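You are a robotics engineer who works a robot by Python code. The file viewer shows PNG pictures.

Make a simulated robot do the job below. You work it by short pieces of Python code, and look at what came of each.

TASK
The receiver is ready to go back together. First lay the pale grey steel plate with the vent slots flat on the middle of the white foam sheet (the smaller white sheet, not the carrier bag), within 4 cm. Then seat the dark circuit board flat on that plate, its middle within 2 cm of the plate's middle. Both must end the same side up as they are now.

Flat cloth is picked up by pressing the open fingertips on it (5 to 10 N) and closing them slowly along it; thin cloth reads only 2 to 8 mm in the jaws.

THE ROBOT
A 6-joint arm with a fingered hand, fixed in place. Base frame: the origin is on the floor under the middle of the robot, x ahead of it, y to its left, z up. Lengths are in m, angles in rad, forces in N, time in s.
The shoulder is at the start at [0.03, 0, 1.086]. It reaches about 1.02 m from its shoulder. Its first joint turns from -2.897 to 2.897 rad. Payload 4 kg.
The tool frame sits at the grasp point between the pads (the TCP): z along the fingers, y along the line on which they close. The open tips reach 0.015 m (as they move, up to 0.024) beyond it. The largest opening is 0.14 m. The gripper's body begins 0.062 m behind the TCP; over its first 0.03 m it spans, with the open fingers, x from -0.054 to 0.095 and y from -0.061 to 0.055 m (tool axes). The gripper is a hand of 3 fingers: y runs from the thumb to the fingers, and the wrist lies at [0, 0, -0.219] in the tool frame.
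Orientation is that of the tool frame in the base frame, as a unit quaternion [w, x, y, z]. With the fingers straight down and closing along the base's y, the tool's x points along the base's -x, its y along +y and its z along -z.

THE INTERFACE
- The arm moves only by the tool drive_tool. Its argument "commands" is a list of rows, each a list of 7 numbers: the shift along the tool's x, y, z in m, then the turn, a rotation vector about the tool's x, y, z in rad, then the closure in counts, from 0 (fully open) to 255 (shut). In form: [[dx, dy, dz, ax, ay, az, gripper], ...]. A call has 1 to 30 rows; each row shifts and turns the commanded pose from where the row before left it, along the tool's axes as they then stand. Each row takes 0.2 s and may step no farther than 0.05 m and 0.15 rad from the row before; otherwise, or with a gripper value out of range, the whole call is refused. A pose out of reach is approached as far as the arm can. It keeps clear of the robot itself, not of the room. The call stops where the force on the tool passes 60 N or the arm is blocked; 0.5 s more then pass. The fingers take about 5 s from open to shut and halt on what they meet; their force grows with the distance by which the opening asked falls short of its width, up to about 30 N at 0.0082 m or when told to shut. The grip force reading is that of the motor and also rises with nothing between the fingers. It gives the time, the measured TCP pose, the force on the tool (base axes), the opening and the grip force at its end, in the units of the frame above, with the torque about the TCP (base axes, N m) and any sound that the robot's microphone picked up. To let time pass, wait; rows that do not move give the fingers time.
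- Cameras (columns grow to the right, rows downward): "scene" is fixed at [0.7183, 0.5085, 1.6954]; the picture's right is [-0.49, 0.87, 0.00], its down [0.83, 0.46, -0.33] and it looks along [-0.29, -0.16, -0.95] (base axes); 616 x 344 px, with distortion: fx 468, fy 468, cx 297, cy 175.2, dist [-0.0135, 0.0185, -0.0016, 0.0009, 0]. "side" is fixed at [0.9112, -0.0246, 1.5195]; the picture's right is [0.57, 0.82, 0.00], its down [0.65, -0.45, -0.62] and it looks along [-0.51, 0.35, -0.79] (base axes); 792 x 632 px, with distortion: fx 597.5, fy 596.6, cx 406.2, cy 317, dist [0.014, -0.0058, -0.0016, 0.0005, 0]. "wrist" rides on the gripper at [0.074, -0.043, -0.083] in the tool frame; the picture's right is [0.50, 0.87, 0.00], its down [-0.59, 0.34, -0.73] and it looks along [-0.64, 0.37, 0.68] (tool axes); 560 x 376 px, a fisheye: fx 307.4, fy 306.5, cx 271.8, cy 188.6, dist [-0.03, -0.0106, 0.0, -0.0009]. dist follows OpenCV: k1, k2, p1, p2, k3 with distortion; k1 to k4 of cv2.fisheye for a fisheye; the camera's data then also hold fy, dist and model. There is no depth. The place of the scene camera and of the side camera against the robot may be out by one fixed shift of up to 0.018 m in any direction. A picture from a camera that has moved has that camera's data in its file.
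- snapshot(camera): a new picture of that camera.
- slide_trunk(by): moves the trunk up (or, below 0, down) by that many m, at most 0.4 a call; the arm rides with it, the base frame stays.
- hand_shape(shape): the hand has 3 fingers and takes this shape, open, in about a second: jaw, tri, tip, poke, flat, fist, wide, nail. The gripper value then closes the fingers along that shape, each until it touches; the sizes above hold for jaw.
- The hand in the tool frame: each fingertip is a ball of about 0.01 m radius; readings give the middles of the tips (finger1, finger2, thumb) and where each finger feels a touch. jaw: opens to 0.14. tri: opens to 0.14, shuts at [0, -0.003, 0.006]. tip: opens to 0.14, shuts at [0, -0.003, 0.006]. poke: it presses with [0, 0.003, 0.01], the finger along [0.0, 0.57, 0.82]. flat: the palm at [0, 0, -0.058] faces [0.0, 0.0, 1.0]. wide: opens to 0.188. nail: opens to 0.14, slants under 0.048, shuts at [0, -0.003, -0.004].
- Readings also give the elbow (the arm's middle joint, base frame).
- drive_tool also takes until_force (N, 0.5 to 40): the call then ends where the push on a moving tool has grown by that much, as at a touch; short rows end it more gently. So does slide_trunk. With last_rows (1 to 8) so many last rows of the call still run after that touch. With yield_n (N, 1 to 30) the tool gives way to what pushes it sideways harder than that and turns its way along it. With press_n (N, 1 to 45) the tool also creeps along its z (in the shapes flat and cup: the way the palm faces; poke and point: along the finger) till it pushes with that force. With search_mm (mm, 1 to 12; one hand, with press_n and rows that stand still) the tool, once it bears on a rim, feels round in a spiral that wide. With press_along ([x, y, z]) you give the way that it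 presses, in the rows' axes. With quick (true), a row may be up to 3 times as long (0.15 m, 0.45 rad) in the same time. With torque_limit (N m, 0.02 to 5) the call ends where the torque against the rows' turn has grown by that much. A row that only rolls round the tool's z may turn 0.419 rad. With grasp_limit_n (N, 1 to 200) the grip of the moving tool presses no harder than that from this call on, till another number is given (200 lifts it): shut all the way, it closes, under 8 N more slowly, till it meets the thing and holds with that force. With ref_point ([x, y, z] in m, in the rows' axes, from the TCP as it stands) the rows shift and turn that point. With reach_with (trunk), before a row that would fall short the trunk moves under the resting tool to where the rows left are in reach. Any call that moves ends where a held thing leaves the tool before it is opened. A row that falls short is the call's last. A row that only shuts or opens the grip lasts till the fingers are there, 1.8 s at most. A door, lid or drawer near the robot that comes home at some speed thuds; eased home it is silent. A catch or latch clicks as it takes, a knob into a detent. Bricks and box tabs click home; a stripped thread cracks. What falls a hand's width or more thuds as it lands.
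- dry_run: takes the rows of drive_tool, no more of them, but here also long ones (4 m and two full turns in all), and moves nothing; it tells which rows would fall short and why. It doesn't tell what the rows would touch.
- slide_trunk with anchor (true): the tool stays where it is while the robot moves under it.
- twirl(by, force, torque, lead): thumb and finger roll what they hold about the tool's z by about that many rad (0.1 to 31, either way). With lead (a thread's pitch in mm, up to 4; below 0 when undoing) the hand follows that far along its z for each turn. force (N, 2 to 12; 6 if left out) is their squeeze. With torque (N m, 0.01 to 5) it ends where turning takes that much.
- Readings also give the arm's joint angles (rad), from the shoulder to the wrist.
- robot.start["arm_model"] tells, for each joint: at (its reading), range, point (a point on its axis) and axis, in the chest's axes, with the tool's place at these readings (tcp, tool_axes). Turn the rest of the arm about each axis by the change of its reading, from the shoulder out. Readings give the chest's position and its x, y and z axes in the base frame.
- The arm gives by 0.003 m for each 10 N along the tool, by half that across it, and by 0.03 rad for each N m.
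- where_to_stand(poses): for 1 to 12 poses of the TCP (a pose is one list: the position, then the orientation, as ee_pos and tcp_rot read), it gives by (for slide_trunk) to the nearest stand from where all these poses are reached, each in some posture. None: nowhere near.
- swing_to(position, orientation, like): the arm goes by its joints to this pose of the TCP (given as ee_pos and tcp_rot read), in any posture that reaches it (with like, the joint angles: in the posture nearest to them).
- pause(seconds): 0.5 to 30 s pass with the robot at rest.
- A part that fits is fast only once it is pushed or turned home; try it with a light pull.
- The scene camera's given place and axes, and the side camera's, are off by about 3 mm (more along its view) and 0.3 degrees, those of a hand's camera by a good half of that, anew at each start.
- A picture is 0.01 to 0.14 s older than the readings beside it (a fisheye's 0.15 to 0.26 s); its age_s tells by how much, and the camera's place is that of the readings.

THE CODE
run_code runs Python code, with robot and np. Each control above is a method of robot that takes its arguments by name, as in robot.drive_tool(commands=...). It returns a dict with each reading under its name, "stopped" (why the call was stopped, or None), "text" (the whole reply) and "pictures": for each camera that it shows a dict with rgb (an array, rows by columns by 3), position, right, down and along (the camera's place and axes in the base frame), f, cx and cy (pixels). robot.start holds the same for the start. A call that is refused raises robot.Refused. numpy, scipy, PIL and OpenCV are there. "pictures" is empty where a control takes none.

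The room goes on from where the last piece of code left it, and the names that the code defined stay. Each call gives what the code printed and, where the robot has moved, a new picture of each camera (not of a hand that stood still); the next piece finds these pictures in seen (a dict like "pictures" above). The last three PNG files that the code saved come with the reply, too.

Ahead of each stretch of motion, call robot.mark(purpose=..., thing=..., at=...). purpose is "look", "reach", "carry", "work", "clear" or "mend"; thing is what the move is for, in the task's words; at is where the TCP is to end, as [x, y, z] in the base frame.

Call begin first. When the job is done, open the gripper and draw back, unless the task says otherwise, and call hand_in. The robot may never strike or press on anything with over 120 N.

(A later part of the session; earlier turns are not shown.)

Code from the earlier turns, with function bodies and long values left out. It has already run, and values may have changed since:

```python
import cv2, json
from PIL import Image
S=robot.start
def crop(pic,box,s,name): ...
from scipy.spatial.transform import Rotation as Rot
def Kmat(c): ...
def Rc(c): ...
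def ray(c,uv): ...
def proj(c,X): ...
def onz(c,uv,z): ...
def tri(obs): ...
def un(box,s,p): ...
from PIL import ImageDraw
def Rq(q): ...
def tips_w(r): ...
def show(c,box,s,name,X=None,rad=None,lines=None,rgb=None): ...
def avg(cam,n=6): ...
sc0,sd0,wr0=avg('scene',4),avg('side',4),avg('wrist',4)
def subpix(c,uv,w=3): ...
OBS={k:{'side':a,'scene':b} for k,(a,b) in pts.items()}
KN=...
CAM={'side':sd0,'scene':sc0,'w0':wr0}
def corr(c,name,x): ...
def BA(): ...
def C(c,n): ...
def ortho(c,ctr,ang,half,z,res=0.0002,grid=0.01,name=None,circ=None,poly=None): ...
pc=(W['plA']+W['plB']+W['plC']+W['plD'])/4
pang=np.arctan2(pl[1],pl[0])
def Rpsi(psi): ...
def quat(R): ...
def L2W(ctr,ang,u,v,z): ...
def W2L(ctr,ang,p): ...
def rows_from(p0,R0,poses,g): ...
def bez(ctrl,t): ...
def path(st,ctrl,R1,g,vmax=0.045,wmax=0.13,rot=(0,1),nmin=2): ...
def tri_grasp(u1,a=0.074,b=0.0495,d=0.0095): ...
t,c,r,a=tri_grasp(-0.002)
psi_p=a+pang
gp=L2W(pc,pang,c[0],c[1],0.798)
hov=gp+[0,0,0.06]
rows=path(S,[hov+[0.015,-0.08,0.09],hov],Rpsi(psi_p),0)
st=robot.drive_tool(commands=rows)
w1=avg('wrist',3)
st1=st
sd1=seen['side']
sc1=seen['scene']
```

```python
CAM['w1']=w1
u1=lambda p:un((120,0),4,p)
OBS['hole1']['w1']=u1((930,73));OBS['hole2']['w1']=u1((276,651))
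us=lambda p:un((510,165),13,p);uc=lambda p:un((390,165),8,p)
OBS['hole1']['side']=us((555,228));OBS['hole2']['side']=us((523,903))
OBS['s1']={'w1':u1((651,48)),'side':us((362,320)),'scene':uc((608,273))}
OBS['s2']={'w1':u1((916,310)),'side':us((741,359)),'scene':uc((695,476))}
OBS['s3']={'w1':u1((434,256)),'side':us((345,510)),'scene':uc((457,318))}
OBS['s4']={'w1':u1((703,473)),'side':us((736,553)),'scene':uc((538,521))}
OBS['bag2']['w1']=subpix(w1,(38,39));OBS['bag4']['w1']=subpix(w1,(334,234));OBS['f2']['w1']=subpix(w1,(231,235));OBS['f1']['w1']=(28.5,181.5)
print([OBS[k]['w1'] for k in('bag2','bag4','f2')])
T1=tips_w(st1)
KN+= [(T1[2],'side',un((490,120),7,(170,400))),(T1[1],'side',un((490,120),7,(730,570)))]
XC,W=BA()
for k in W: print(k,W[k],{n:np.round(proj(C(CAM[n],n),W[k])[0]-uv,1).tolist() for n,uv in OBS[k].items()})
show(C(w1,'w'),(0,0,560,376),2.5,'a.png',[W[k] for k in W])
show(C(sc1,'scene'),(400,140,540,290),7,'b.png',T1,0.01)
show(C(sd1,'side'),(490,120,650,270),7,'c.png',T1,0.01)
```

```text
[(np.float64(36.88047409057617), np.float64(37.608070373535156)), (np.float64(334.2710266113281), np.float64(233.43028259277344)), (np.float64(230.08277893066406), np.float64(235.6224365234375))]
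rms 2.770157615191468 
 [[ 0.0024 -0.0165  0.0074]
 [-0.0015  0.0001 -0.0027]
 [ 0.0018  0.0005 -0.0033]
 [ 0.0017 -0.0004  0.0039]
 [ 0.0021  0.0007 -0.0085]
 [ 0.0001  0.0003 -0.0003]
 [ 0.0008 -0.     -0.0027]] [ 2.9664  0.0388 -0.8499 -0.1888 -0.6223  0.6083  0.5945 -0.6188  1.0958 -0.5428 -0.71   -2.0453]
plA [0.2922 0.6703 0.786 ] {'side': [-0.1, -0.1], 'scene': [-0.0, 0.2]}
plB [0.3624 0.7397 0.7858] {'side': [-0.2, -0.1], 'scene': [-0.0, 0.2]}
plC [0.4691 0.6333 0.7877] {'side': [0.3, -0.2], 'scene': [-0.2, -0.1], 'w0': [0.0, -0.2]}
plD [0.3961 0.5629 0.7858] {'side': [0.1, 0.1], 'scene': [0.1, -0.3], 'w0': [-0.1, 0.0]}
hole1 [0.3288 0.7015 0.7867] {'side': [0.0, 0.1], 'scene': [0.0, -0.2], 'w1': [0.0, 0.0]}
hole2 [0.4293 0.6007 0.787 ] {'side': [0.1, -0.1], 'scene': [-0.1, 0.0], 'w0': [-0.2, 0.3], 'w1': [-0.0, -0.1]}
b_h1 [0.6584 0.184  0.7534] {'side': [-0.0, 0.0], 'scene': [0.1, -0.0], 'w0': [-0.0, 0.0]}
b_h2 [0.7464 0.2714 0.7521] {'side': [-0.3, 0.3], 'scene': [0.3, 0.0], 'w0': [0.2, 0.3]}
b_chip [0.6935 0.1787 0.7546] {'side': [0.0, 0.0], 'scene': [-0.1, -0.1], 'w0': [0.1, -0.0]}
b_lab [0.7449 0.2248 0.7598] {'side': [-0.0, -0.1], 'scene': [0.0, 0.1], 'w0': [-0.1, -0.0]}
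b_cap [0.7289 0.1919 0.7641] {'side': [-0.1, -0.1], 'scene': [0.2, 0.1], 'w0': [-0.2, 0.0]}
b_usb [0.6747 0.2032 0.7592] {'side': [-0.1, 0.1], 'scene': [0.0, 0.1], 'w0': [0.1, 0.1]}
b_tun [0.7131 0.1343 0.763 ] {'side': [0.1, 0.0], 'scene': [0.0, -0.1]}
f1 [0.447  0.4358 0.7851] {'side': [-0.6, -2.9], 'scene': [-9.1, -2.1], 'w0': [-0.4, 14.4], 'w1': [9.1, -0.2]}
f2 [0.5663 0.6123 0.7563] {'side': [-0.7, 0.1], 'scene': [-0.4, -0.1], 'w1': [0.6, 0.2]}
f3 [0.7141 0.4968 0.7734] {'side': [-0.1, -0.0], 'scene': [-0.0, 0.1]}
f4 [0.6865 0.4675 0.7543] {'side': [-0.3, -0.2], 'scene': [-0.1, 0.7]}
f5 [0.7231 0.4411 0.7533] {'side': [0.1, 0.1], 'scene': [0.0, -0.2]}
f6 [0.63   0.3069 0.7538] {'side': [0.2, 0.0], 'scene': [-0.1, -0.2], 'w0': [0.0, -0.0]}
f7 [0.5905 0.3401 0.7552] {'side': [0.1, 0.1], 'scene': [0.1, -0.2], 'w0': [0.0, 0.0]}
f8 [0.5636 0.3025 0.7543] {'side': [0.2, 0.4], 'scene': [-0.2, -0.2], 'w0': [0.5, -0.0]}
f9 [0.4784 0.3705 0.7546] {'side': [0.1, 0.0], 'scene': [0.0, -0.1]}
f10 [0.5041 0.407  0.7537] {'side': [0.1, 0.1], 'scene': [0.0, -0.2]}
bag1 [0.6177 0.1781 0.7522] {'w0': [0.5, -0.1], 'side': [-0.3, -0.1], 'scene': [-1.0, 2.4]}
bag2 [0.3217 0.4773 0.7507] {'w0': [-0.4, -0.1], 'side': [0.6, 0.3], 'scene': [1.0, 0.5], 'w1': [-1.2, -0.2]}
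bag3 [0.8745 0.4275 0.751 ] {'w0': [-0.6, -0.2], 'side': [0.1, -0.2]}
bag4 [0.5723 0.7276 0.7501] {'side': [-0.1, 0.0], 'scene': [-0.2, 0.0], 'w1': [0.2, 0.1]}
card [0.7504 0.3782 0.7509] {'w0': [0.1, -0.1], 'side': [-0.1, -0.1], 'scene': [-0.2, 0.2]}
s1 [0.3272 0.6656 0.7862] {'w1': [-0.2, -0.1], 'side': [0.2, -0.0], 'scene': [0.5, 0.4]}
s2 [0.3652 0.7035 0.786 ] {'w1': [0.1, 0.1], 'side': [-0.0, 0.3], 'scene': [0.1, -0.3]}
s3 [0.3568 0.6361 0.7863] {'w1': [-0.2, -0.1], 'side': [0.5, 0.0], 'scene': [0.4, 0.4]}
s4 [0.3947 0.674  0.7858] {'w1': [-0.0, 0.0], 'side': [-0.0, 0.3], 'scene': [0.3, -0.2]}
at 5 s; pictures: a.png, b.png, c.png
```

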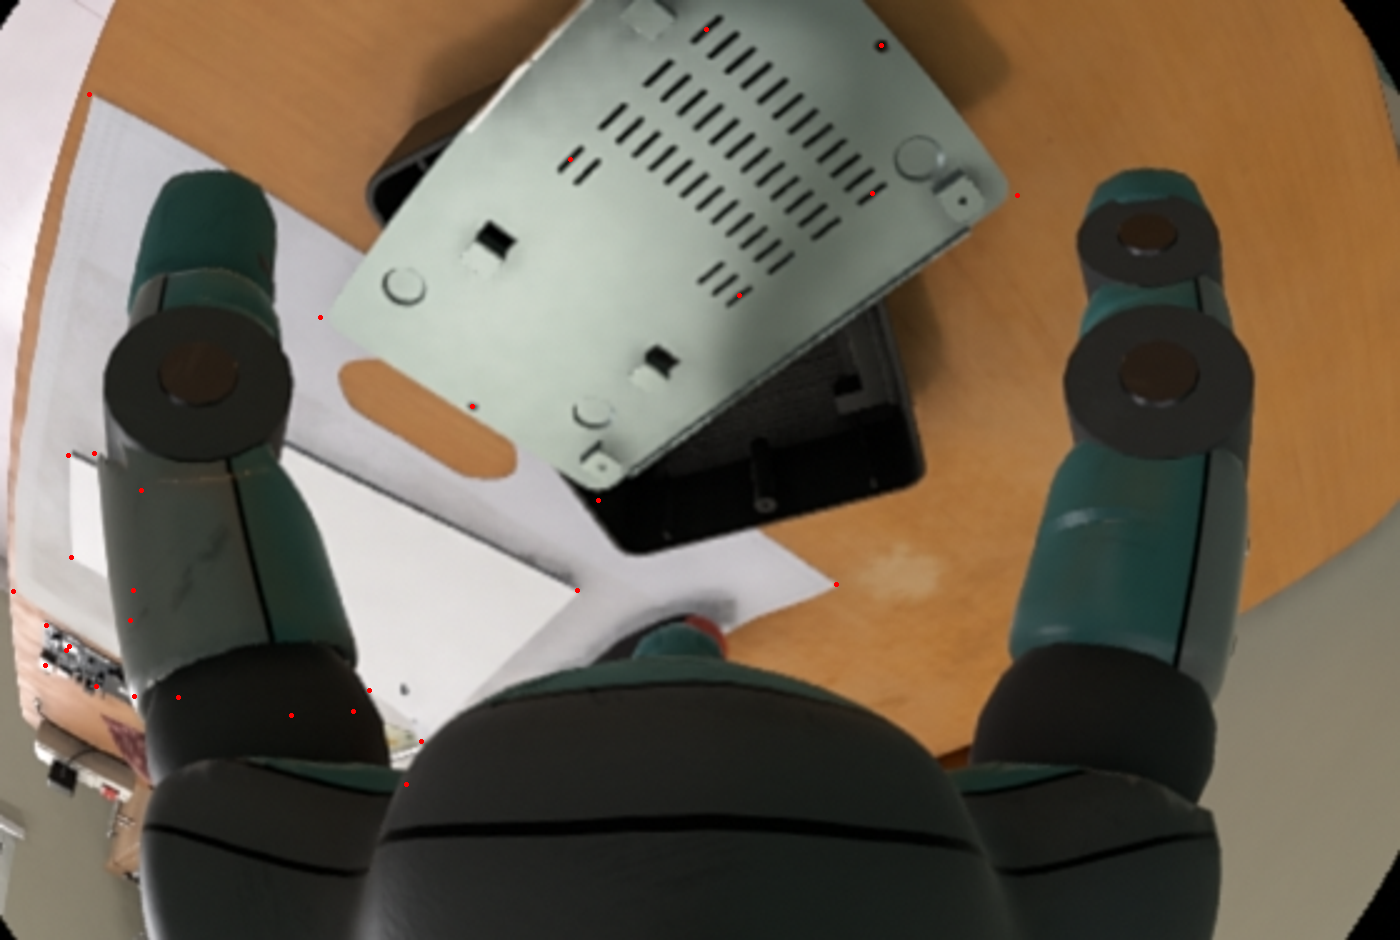

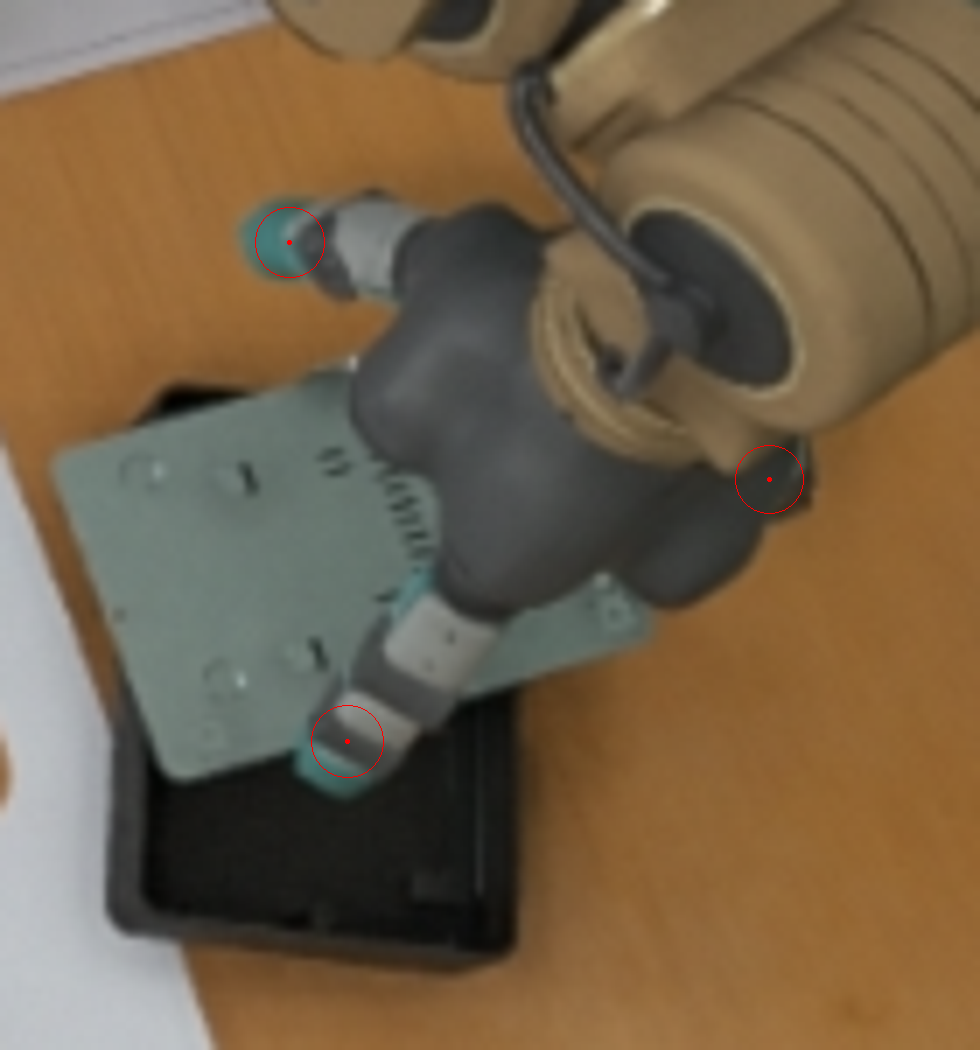

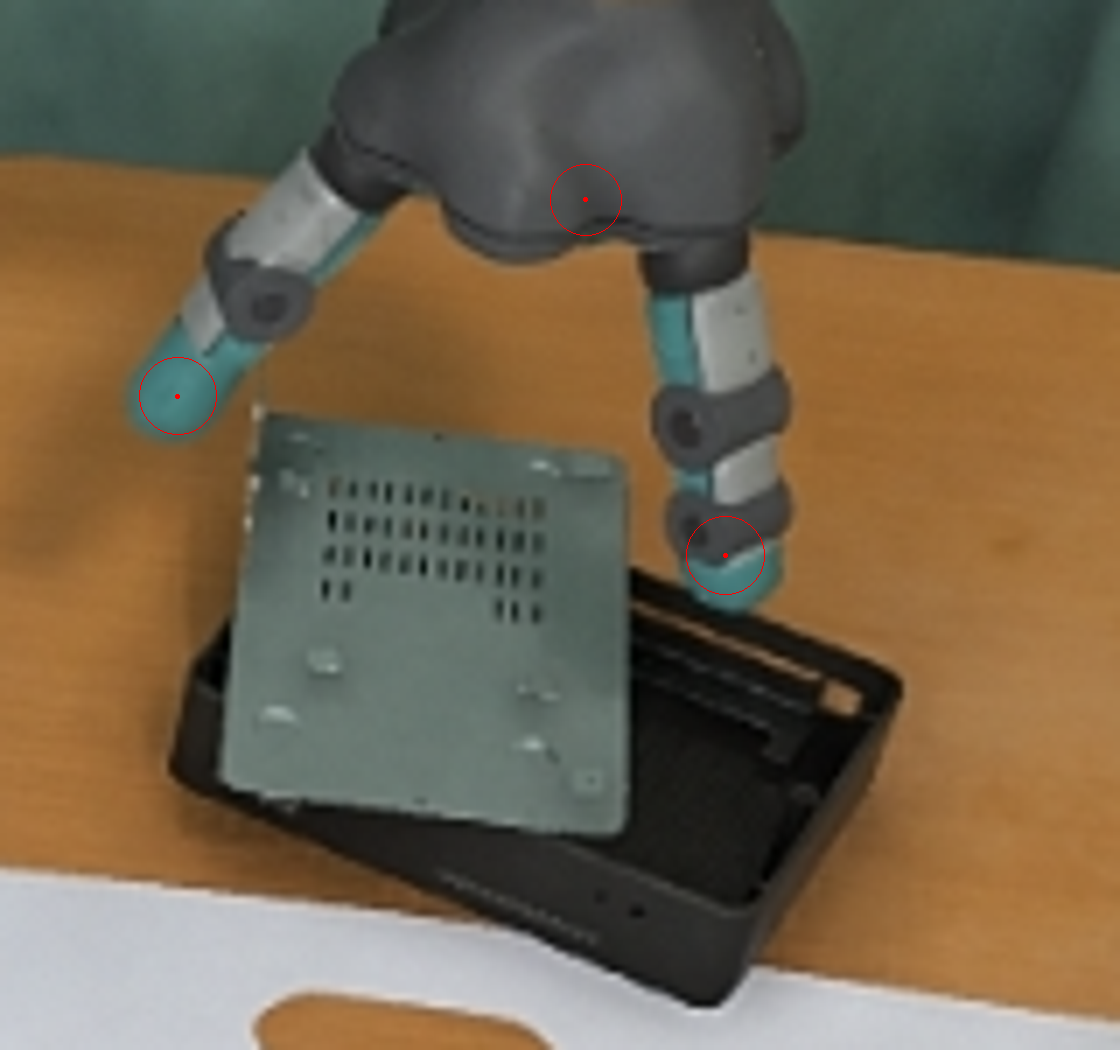

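```python
OBS['f9']['w1']=OBS['f1'].pop('w1'); OBS['bag1'].pop('scene'); OBS.pop('bag2')
KN=KN[1:5]
XC,W=BA()
for k in W: print(k,W[k])
pc=(W['hole1']+W['hole2'])/2;d_=W['hole1']-W['hole2'];pang=np.arctan2(d_[1],d_[0]);zp=np.mean([W[k][2] for k in('hole1','hole2','s1','s2','s3','s4')]);print(pc,np.degrees(pang),zp)
t,c,r,a=tri_grasp(-0.002,0.075,0.050)
ortho(C(w1,'w'),pc,pang,(0.11,0.09),zp,0.00018,name='a.png',circ=[(L2W(pc,pang,*p,0),0.01) for p in t]);
```

```text
rms 0.4709686965421156 
 [[ 0.0026 -0.016   0.0084]
 [-0.0013  0.     -0.0019]
 [ 0.0034  0.0014 -0.003 ]
 [ 0.0015 -0.0003  0.0026]
 [ 0.0019  0.0014 -0.0081]
 [ 0.      0.0001 -0.0009]
 [ 0.0004  0.0009 -0.0014]] [-0.5512 -0.4515 -0.5069  0.4241  0.6759 -0.8312  1.3079 -0.827 ]
plA [0.2919 0.6702 0.7851]
plB [0.3622 0.7397 0.7848]
plC [0.4689 0.6334 0.7867]
plD [0.3958 0.5629 0.7848]
hole1 [0.3285 0.7015 0.7857]
hole2 [0.4293 0.6002 0.7866]
b_h1 [0.6587 0.1837 0.7526]
b_h2 [0.7469 0.2714 0.7514]
b_chip [0.6939 0.1784 0.7538]
b_lab [0.7454 0.2247 0.759 ]
b_cap [0.7294 0.1917 0.7634]
b_usb [0.675  0.203  0.7584]
b_tun [0.7135 0.134  0.7619]
f1 [0.4329 0.4525 0.7529]
f2 [0.5665 0.6119 0.756 ]
f3 [0.7144 0.4969 0.7728]
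f4 [0.6868 0.4677 0.7536]
f5 [0.7234 0.4411 0.7526]
f6 [0.6302 0.3068 0.7529]
f7 [0.5906 0.3401 0.7543]
f8 [0.5636 0.3024 0.7534]
f9 [0.4786 0.3706 0.7536]
f10 [0.5041 0.4068 0.7528]
bag1 [0.6184 0.1777 0.7514]
bag3 [0.8752 0.4279 0.7501]
bag4 [0.5725 0.7274 0.7497]
card [0.7508 0.3783 0.7501]
s1 [0.3269 0.6654 0.7853]
s2 [0.365  0.7035 0.7852]
s3 [0.3566 0.6357 0.7856]
s4 [0.3946 0.6737 0.7852]
[0.3789 0.6508 0.7861] 134.88806379622125 0.785581300238189
at 5 s; pictures: a.png
```

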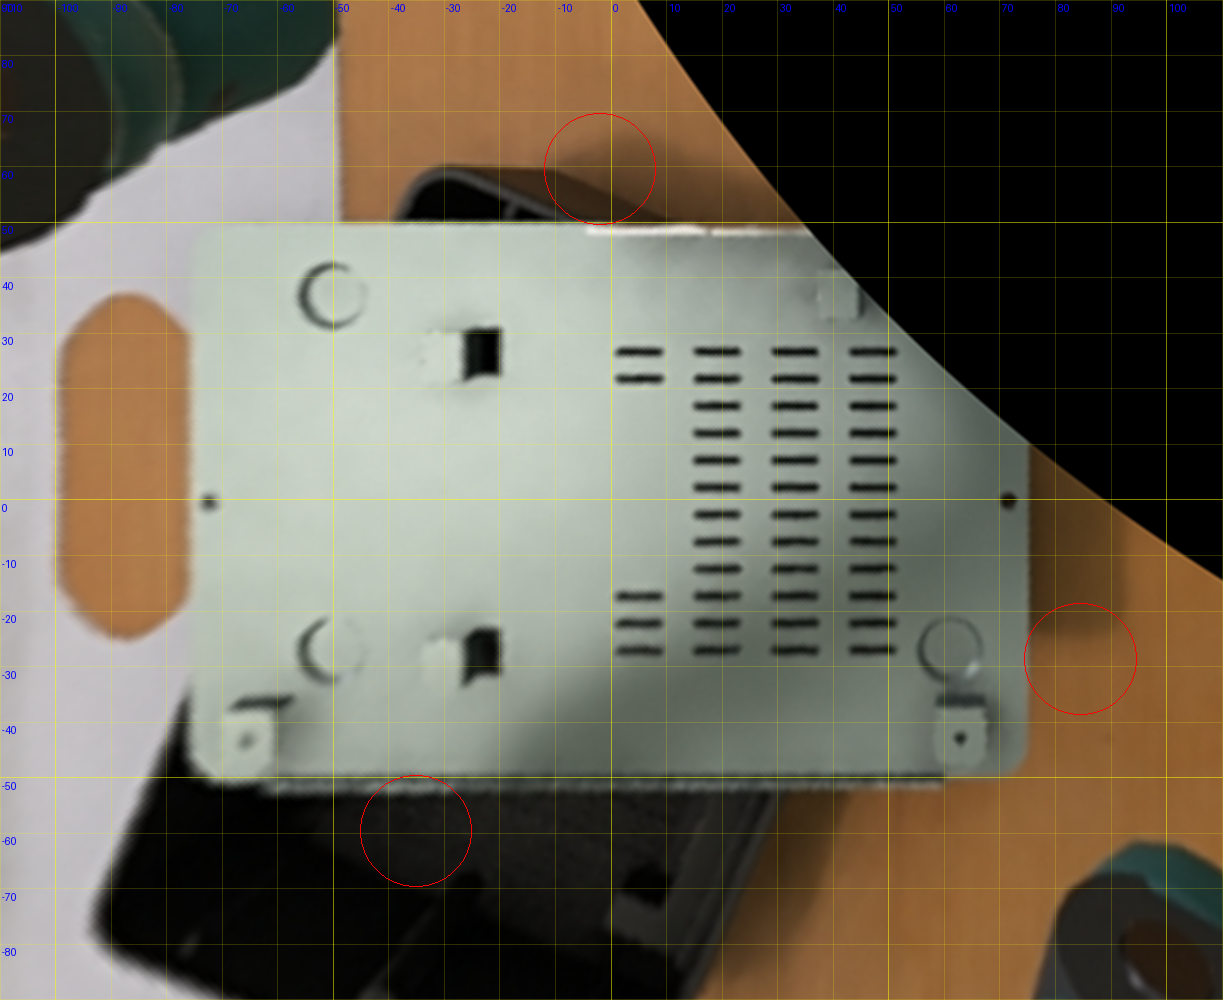

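```python
R1=Rq(st1['tcp_rot']);p1=np.array(st1['ee_pos'])
def finger_pt(c,uv,az,off):
    o,d=ray(c,uv);o=R1.T@(o-p1);d=R1.T@d
    er=np.array([np.cos(az),np.sin(az),0]);n=np.array([-er[1],er[0],0]);s=np.sign(o@n)
    X=o+d*(s*off-o@n)/(d@n);return np.round([X@er*1000,X[2]*1000],1)
cw=C(w1,'w');cs=C(sd1,'side')
for off in(0.011,0.014):
    print('thumb joint',finger_pt(cw,un((0,0),2.5,(198,375)),-np.pi/2,off),finger_pt(cs,un((490,120),7,(268,305)),-np.pi/2,off))
    print('f joint',finger_pt(cw,un((0,0),2.5,(1158,373)),np.pi/6,off),finger_pt(cs,un((490,120),7,(683,426)),5*np.pi/6,off))
    print('f dist',finger_pt(cw,un((0,0),2.5,(1148,235)),np.pi/6,off),finger_pt(cs,un((490,120),7,(692,528)),5*np.pi/6,off))
for p in [(140,270),(150,220),(170,180),(210,169),(250,180),(272,215),(276,270),(280,320)]: print(p,finger_pt(cw,un((0,0),2.5,p),-np.pi/2,0))
def planeview(c,az,name):
    er=np.array([np.cos(az),np.sin(az),0]);rs=np.arange(0.02,0.11,0.00012);zs=np.arange(-0.07,0.03,0.00012)
    A,Z=np.meshgrid(rs,zs);X=A.reshape(-1,1)*er+Z.reshape(-1,1)*[0,0,1]
    uv=proj(c,p1+X@R1.T).reshape(A.shape+(2,)).astype(np.float32)
    im=Image.fromarray(cv2.remap(c['rgb'],uv[...,0],uv[...,1],cv2.INTER_CUBIC));d=ImageDraw.Draw(im,'RGBA')
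    for i in range(11):
        d.line([(i*83.33,0),(i*83.33,900)],fill=(255,255,0,90));d.line([(0,i*83.33),(900,i*83.33)],fill=(255,255,0,90));d.text((i*83.33+2,2),str(20+10*i));d.text((2,i*83.33+10),str(-70+10*i))
    im.save(name)
planeview(cw,-np.pi/2,'a.png');planeview(cs,-np.pi/2,'b.png');planeview(cw,np.pi/6,'c.png')
```

```text
thumb joint [ 65.3 -28.6] [ 65.1 -28.3]
f joint [ 64.6 -27.9] [ 65.4 -27.6]
f dist [74.7 -5.8] [76.2 -4.5]
thumb joint [ 64.3 -31.1] [ 66.1 -30.7]
f joint [ 63.5 -30.5] [ 67.5 -30.4]
f dist [73.2 -9.4] [78.2 -7.3]
(140, 270) [87.  -5.4]
(150, 220) [92.1  5.5]
(170, 180) [95.2 16.6]
(210, 169) [90.7 23.3]
(250, 180) [82.7 24.3]
(272, 215) [74.8 17.2]
(276, 270) [68.2  5. ]
(280, 320) [63.3 -4.6]
at 5 s; pictures: a.png, b.png, c.png
```

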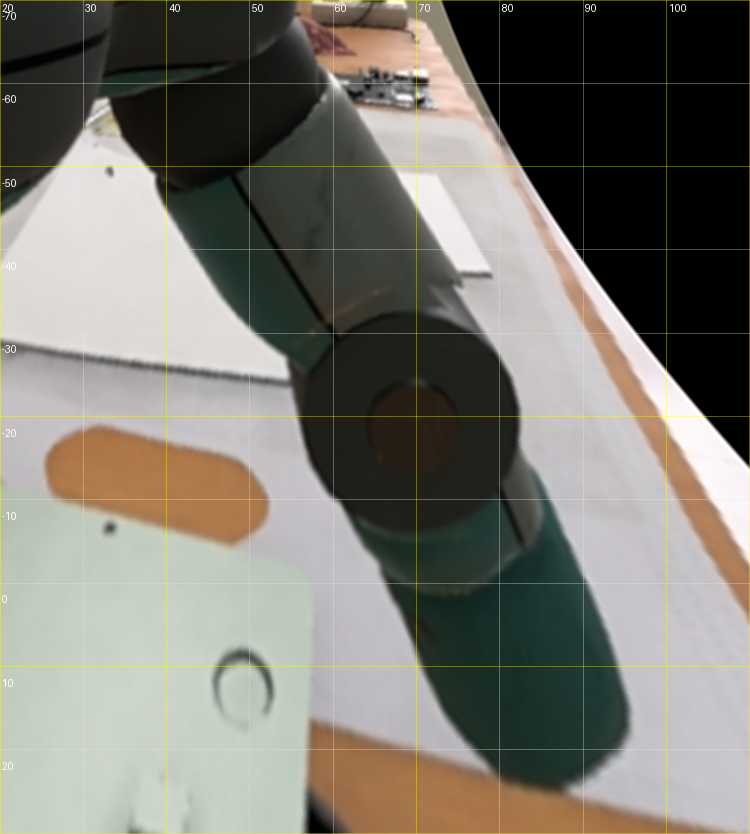

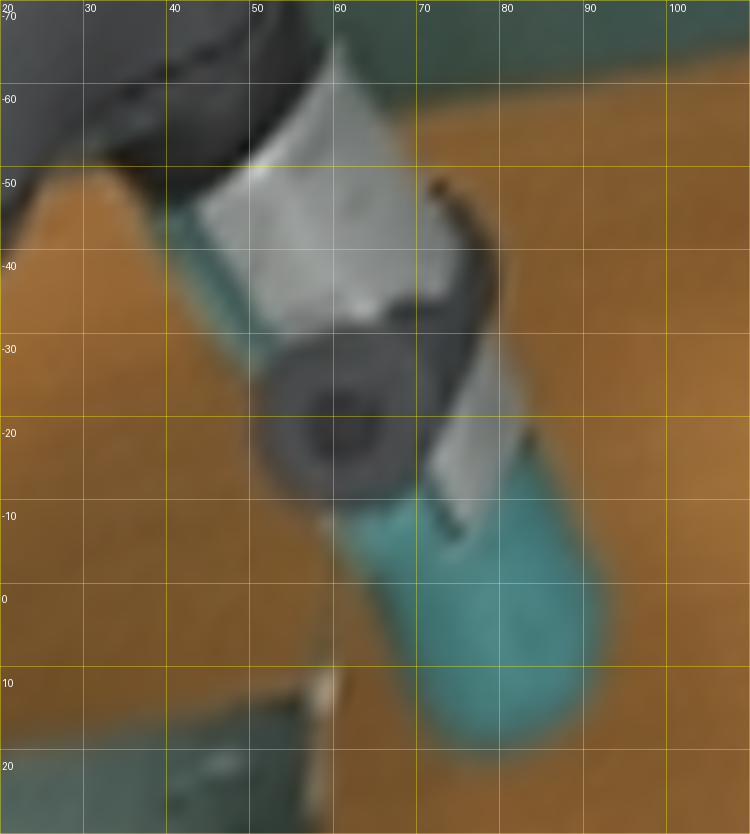

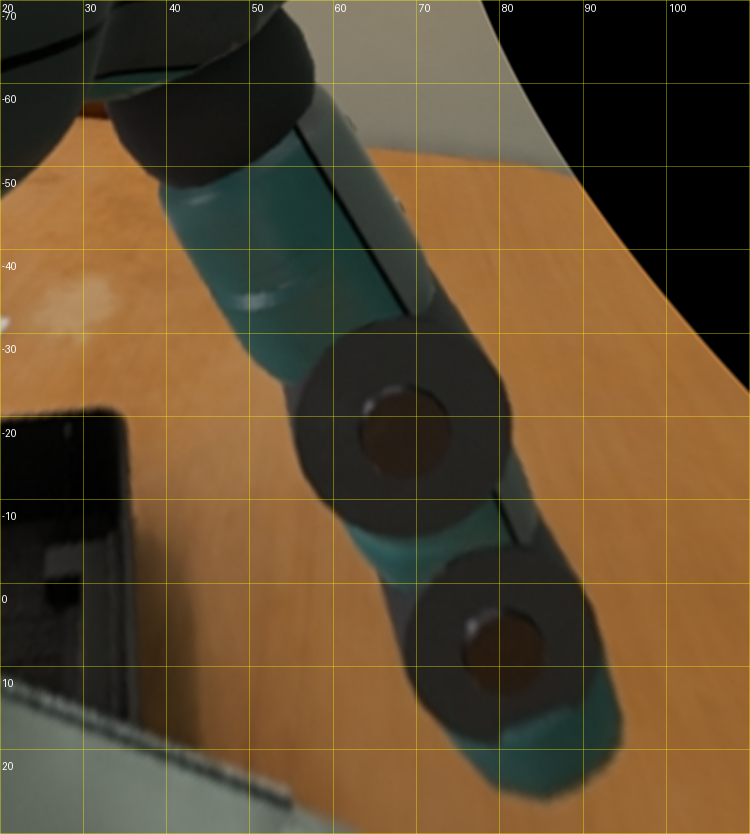

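```python
t,c,r,a=tri_grasp(-0.001,0.075,0.050,0.0096);print(t,r)
psi_p=a+pang;gp=L2W(pc,pang,c[0],c[1],zp+0.0088);print(gp,np.degrees(psi_p))
robot.mark(purpose='reach',thing='pale grey steel plate',at=[float(a) for a in gp])
rows=path(st,[gp+[0,0,0.04],gp],Rpsi(psi_p),0,vmax=0.015)
st=robot.drive_tool(commands=rows,until_force=3);print(st['text'])
print(W2L(pc,pang,tips_w(st)),tips_w(st)[:,2])
```

```text
[[-0.001   0.0596]
 [-0.0363 -0.0596]
 [ 0.0846 -0.0305]] 0.0717680053501541
[0.375  0.6692 0.7944] 58.40936215275702
t: 8.0
ee_pos: [0.3745, 0.6701, 0.7938]
tcp_rot: [0.001, 0.272, 0.962, 0.003]
force: [0.0, 0.8, 0.3]
wrist_torque: [-0.01, 0.01, -0.03]
gripper_width: 0.1402
grip_force: 0.1
shape: jaw
fingertips: [[0.0703, 0.0408, 0.0059], [-0.0696, 0.0398, 0.0057], [-0.0003, -0.0797, 0.0059]]
joint angles: [-1.096, 1.339, 0.0, 2.058, 0.0, 1.564, 0.077]
elbow: [0.1933, 0.3139, 1.1681]
joints allow a turn about the tool's z of: [2.793, -2.967]
trunk travel left (down, up): [-0.085, 0.505]
chest position: [0.0, 0.0016, 1.0853]
chest axes: [[1.0, 0.0, -0.0002], [0.0, 1.0, -0.0003], [0.0002, 0.0003, 1.0]]
[[ 0.0947 -0.0337]
 [-0.0416 -0.0655]
 [-0.0022  0.0669]] [0.7881 0.7884 0.7874]
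at 8 s; pictures: scene, wrist, side
```

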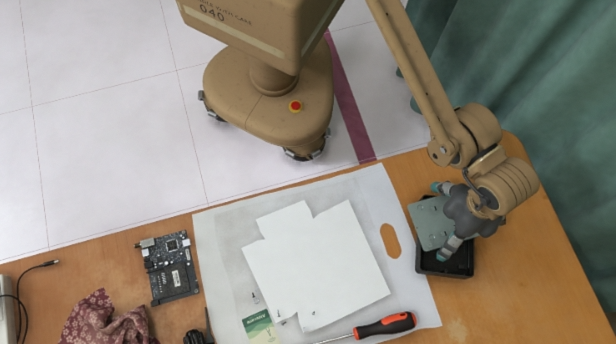

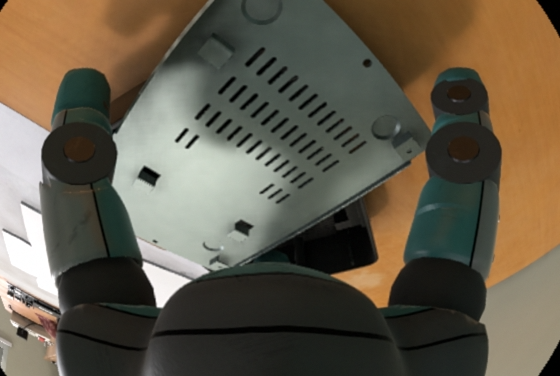

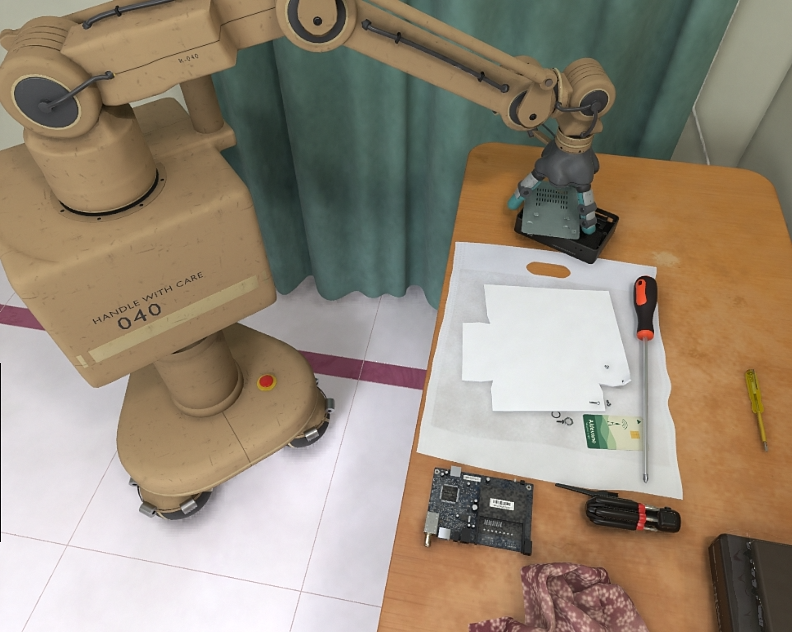

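```python
w2=seen['wrist'];st2=st
def dark_centroid(c,uv,r=7):
    g=c['rgb'].astype(float).mean(2);u,v=int(round(uv[0])),int(round(uv[1]));p=g[v-r:v+r+1,u-r:u+r+1]
    w=np.clip((np.median(p)+p.min())/2+0.15*(np.median(p)-p.min())-p,0,None);yy,xx=np.mgrid[-r:r+1,-r:r+1];w*=(xx**2+yy**2<=r*r)
    return (u+(w*xx).sum()/w.sum(),v+(w*yy).sum()/w.sum())
h=dark_centroid(w2,(367,63));h0=dark_centroid(w1,OBS['hole1']['w1'],5);print(h,h0,tri([(C(w1,'w'),h0),(C(w2,'w'),h)]),W['hole1'])
for z in np.arange(0.782,0.7901,0.001):
    A=ortho(C(w1,'w'),L2W(pc,pang,0.025,0,0),pang,(0.033,0.033),z,0.0002,grid=0).mean(2);B=ortho(C(w2,'w'),L2W(pc,pang,0.025,0,0),pang,(0.033,0.033),z,0.0002,grid=0).mean(2)
    A=(A/cv2.GaussianBlur(A,(0,0),12)).astype(np.float32);B=(B/cv2.GaussianBlur(B,(0,0),12)).astype(np.float32)
    try: cc,M=cv2.findTransformECC(A,B,np.eye(2,3,dtype=np.float32),cv2.MOTION_AFFINE,(3,100,1e-6),None,9)
    except Exception as e: M=np.zeros((2,3))
    print(round(z,4),round(np.corrcoef(A.ravel(),B.ravel())[0,1],3),M.ravel())
ortho(C(w2,'w'),pc,pang,(0.11,0.09),zp,0.00018,name='a.png',circ=[(p,0.01) for p in tips_w(st)]);
show(C(seen['side'],'side'),(490,120,650,270),7,'c.png',tips_w(st),0.01)
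```

```text
(np.float64(366.6390820873766), np.float64(62.51957436175086)) (np.float64(352.1013232879359), np.float64(17.9763353617309)) (array([0.328 , 0.7019, 0.7864]), [0.0007195593412026871, 0.0007195593412024347]) [0.3285 0.7015 0.7857]
0.782 -0.128 [0. 0. 0. 0. 0. 0.]
0.783 -0.027 [0. 0. 0. 0. 0. 0.]
0.784 0.097 [0. 0. 0. 0. 0. 0.]
0.785 0.238 [ 1.0149 -0.0012  0.5063 -0.0023  1.0125  3.1045]
0.786 0.385 [ 1.0097 -0.0014  2.8082 -0.0022  1.0079  2.9693]
0.787 0.523 [ 1.0045 -0.0014  5.1035 -0.0022  1.0032  2.828 ]
0.788 0.629 [ 0.9996 -0.0015  7.3679 -0.0022  0.9985  2.688 ]
0.789 0.686 [ 0.9948 -0.0015  9.623  -0.0021  0.9938  2.5333]
0.79 0.684 [ 0.99   -0.0015 11.8747 -0.0021  0.9889  2.3794]
at 8 s; pictures: a.png, c.png
```

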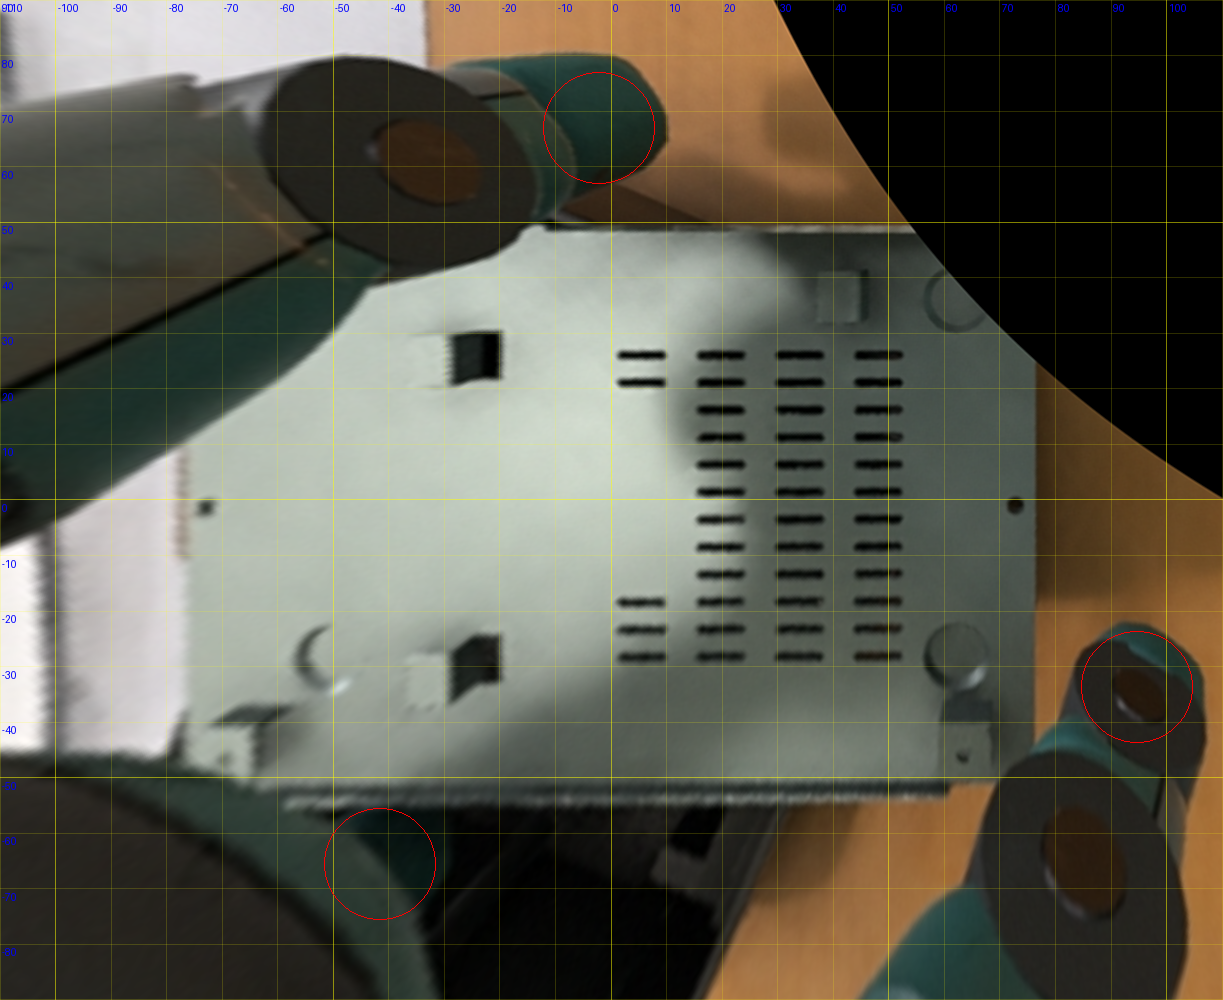

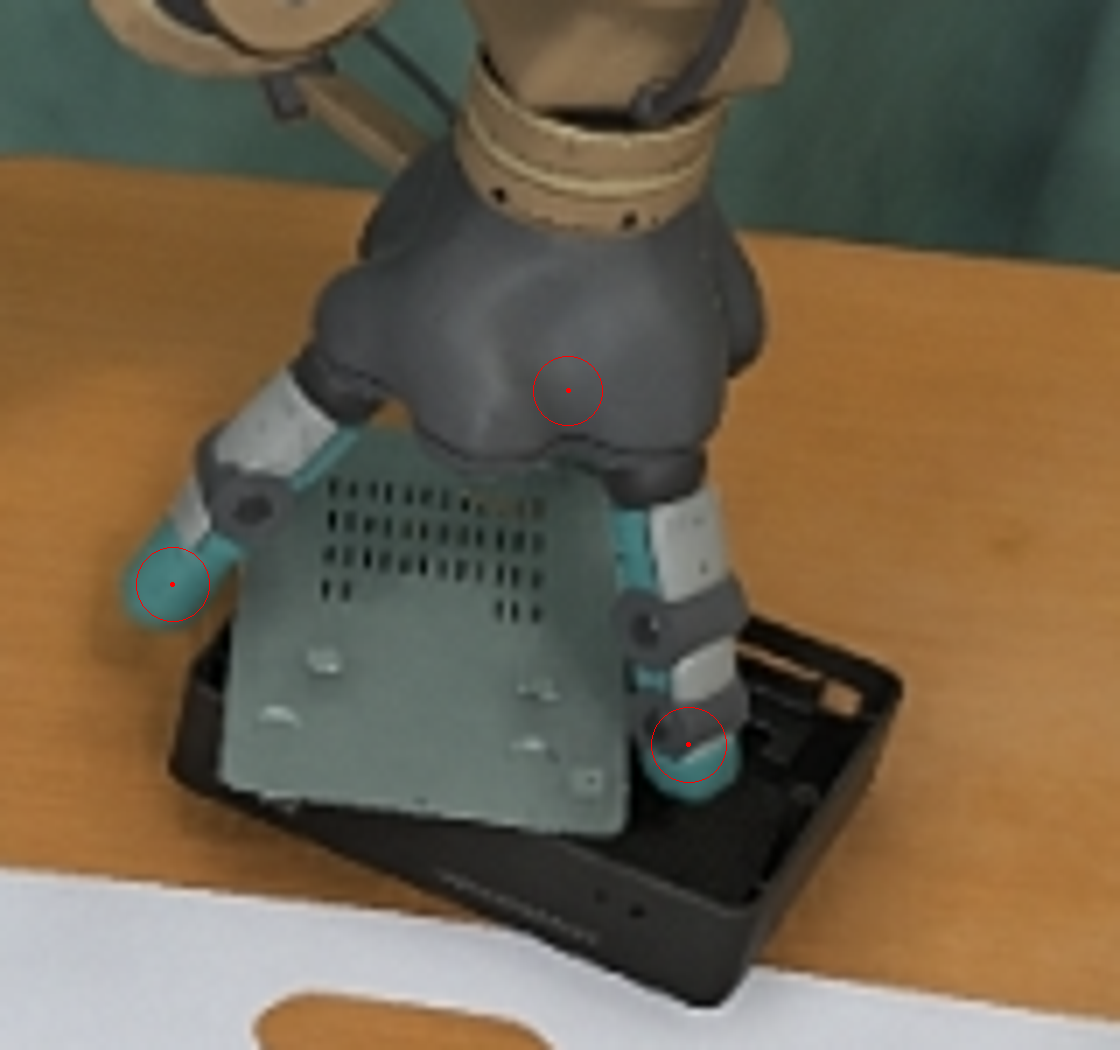

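```python
st=robot.drive_tool(commands=[[0,0,-0.001,0,0,0,10],[0,0,-0.001,0,0,0,18]],grasp_limit_n=12);print(st['text'])
print(W2L(pc,pang,tips_w(st)),tips_w(st)[:,2])
```

```text
t: 8.8
ee_pos: [0.3755, 0.6689, 0.7952]
tcp_rot: [0.001, 0.272, 0.962, 0.003]
force: [-0.4, -0.8, 0.1]
wrist_torque: [-0.01, 0.05, 0.01]
gripper_width: 0.1349
grip_force: 11.8
shape: jaw
fingertips: [[0.0637, 0.0368, 0.0078], [-0.0631, 0.0368, 0.0071], [0.0001, -0.0746, 0.0073]]
joint angles: [-1.094, 1.333, 0.0, 2.054, 0.0, 1.564, 0.075]
elbow: [0.1918, 0.3137, 1.1705]
joints allow a turn about the tool's z of: [2.793, -2.967]
trunk travel left (down, up): [-0.085, 0.505]
chest position: [0.0, 0.0017, 1.0853]
chest axes: [[1.0, 0.0, -0.0002], [0.0, 1.0, -0.0004], [0.0002, 0.0004, 1.0]]
[[ 0.0857 -0.0313]
 [-0.0375 -0.0609]
 [-0.0022  0.0622]] [0.7876 0.7884 0.7874]
at 9 s; pictures: scene, wrist, side
```

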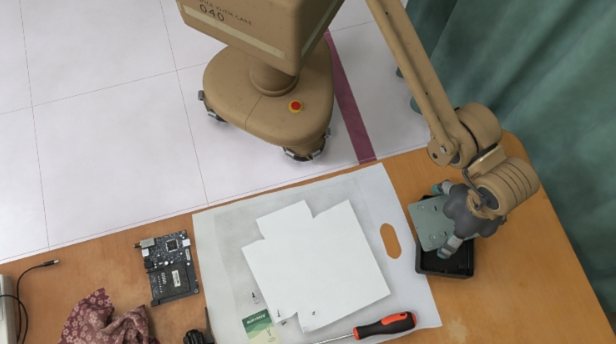

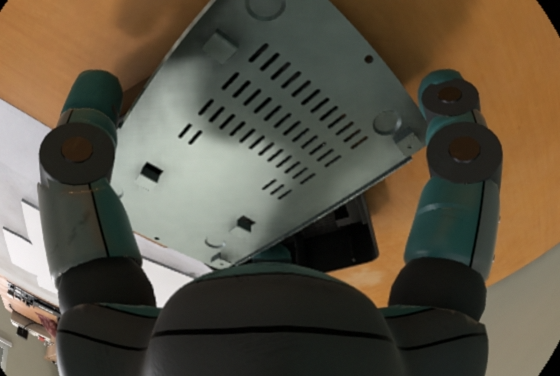

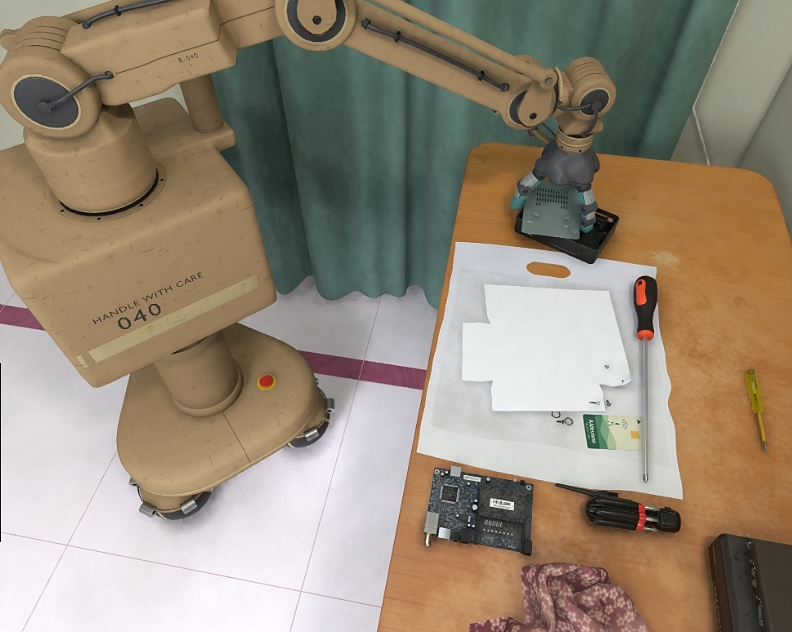

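```python
print(st.keys());w3=seen['wrist']
ortho(C(w3,'w'),pc,pang,(0.11,0.09),0.787,0.00018,name='a.png',circ=[(p,0.01) for p in tips_w(st)]);
show(C(seen['side'],'side'),(490,120,650,270),7,'b.png',tips_w(st),0.01)
show(C(seen['scene'],'scene'),(400,160,520,290),8,'c.png',tips_w(st),0.01)
print(robot.snapshot(camera='wrist')['text'])
```

```text
dict_keys(['stopped', 'text', 't', 'ee_pos', 'tcp_rot', 'force', 'wrist_torque', 'gripper_width', 'grip_force', 'shape', 'fingertips', 'joint angles', 'elbow', "joints allow a turn about the tool's z of", 'trunk travel left (down, up)', 'chest position', 'chest axes', 'pictures'])
taken
at 9 s; pictures: a.png, b.png, c.png
```

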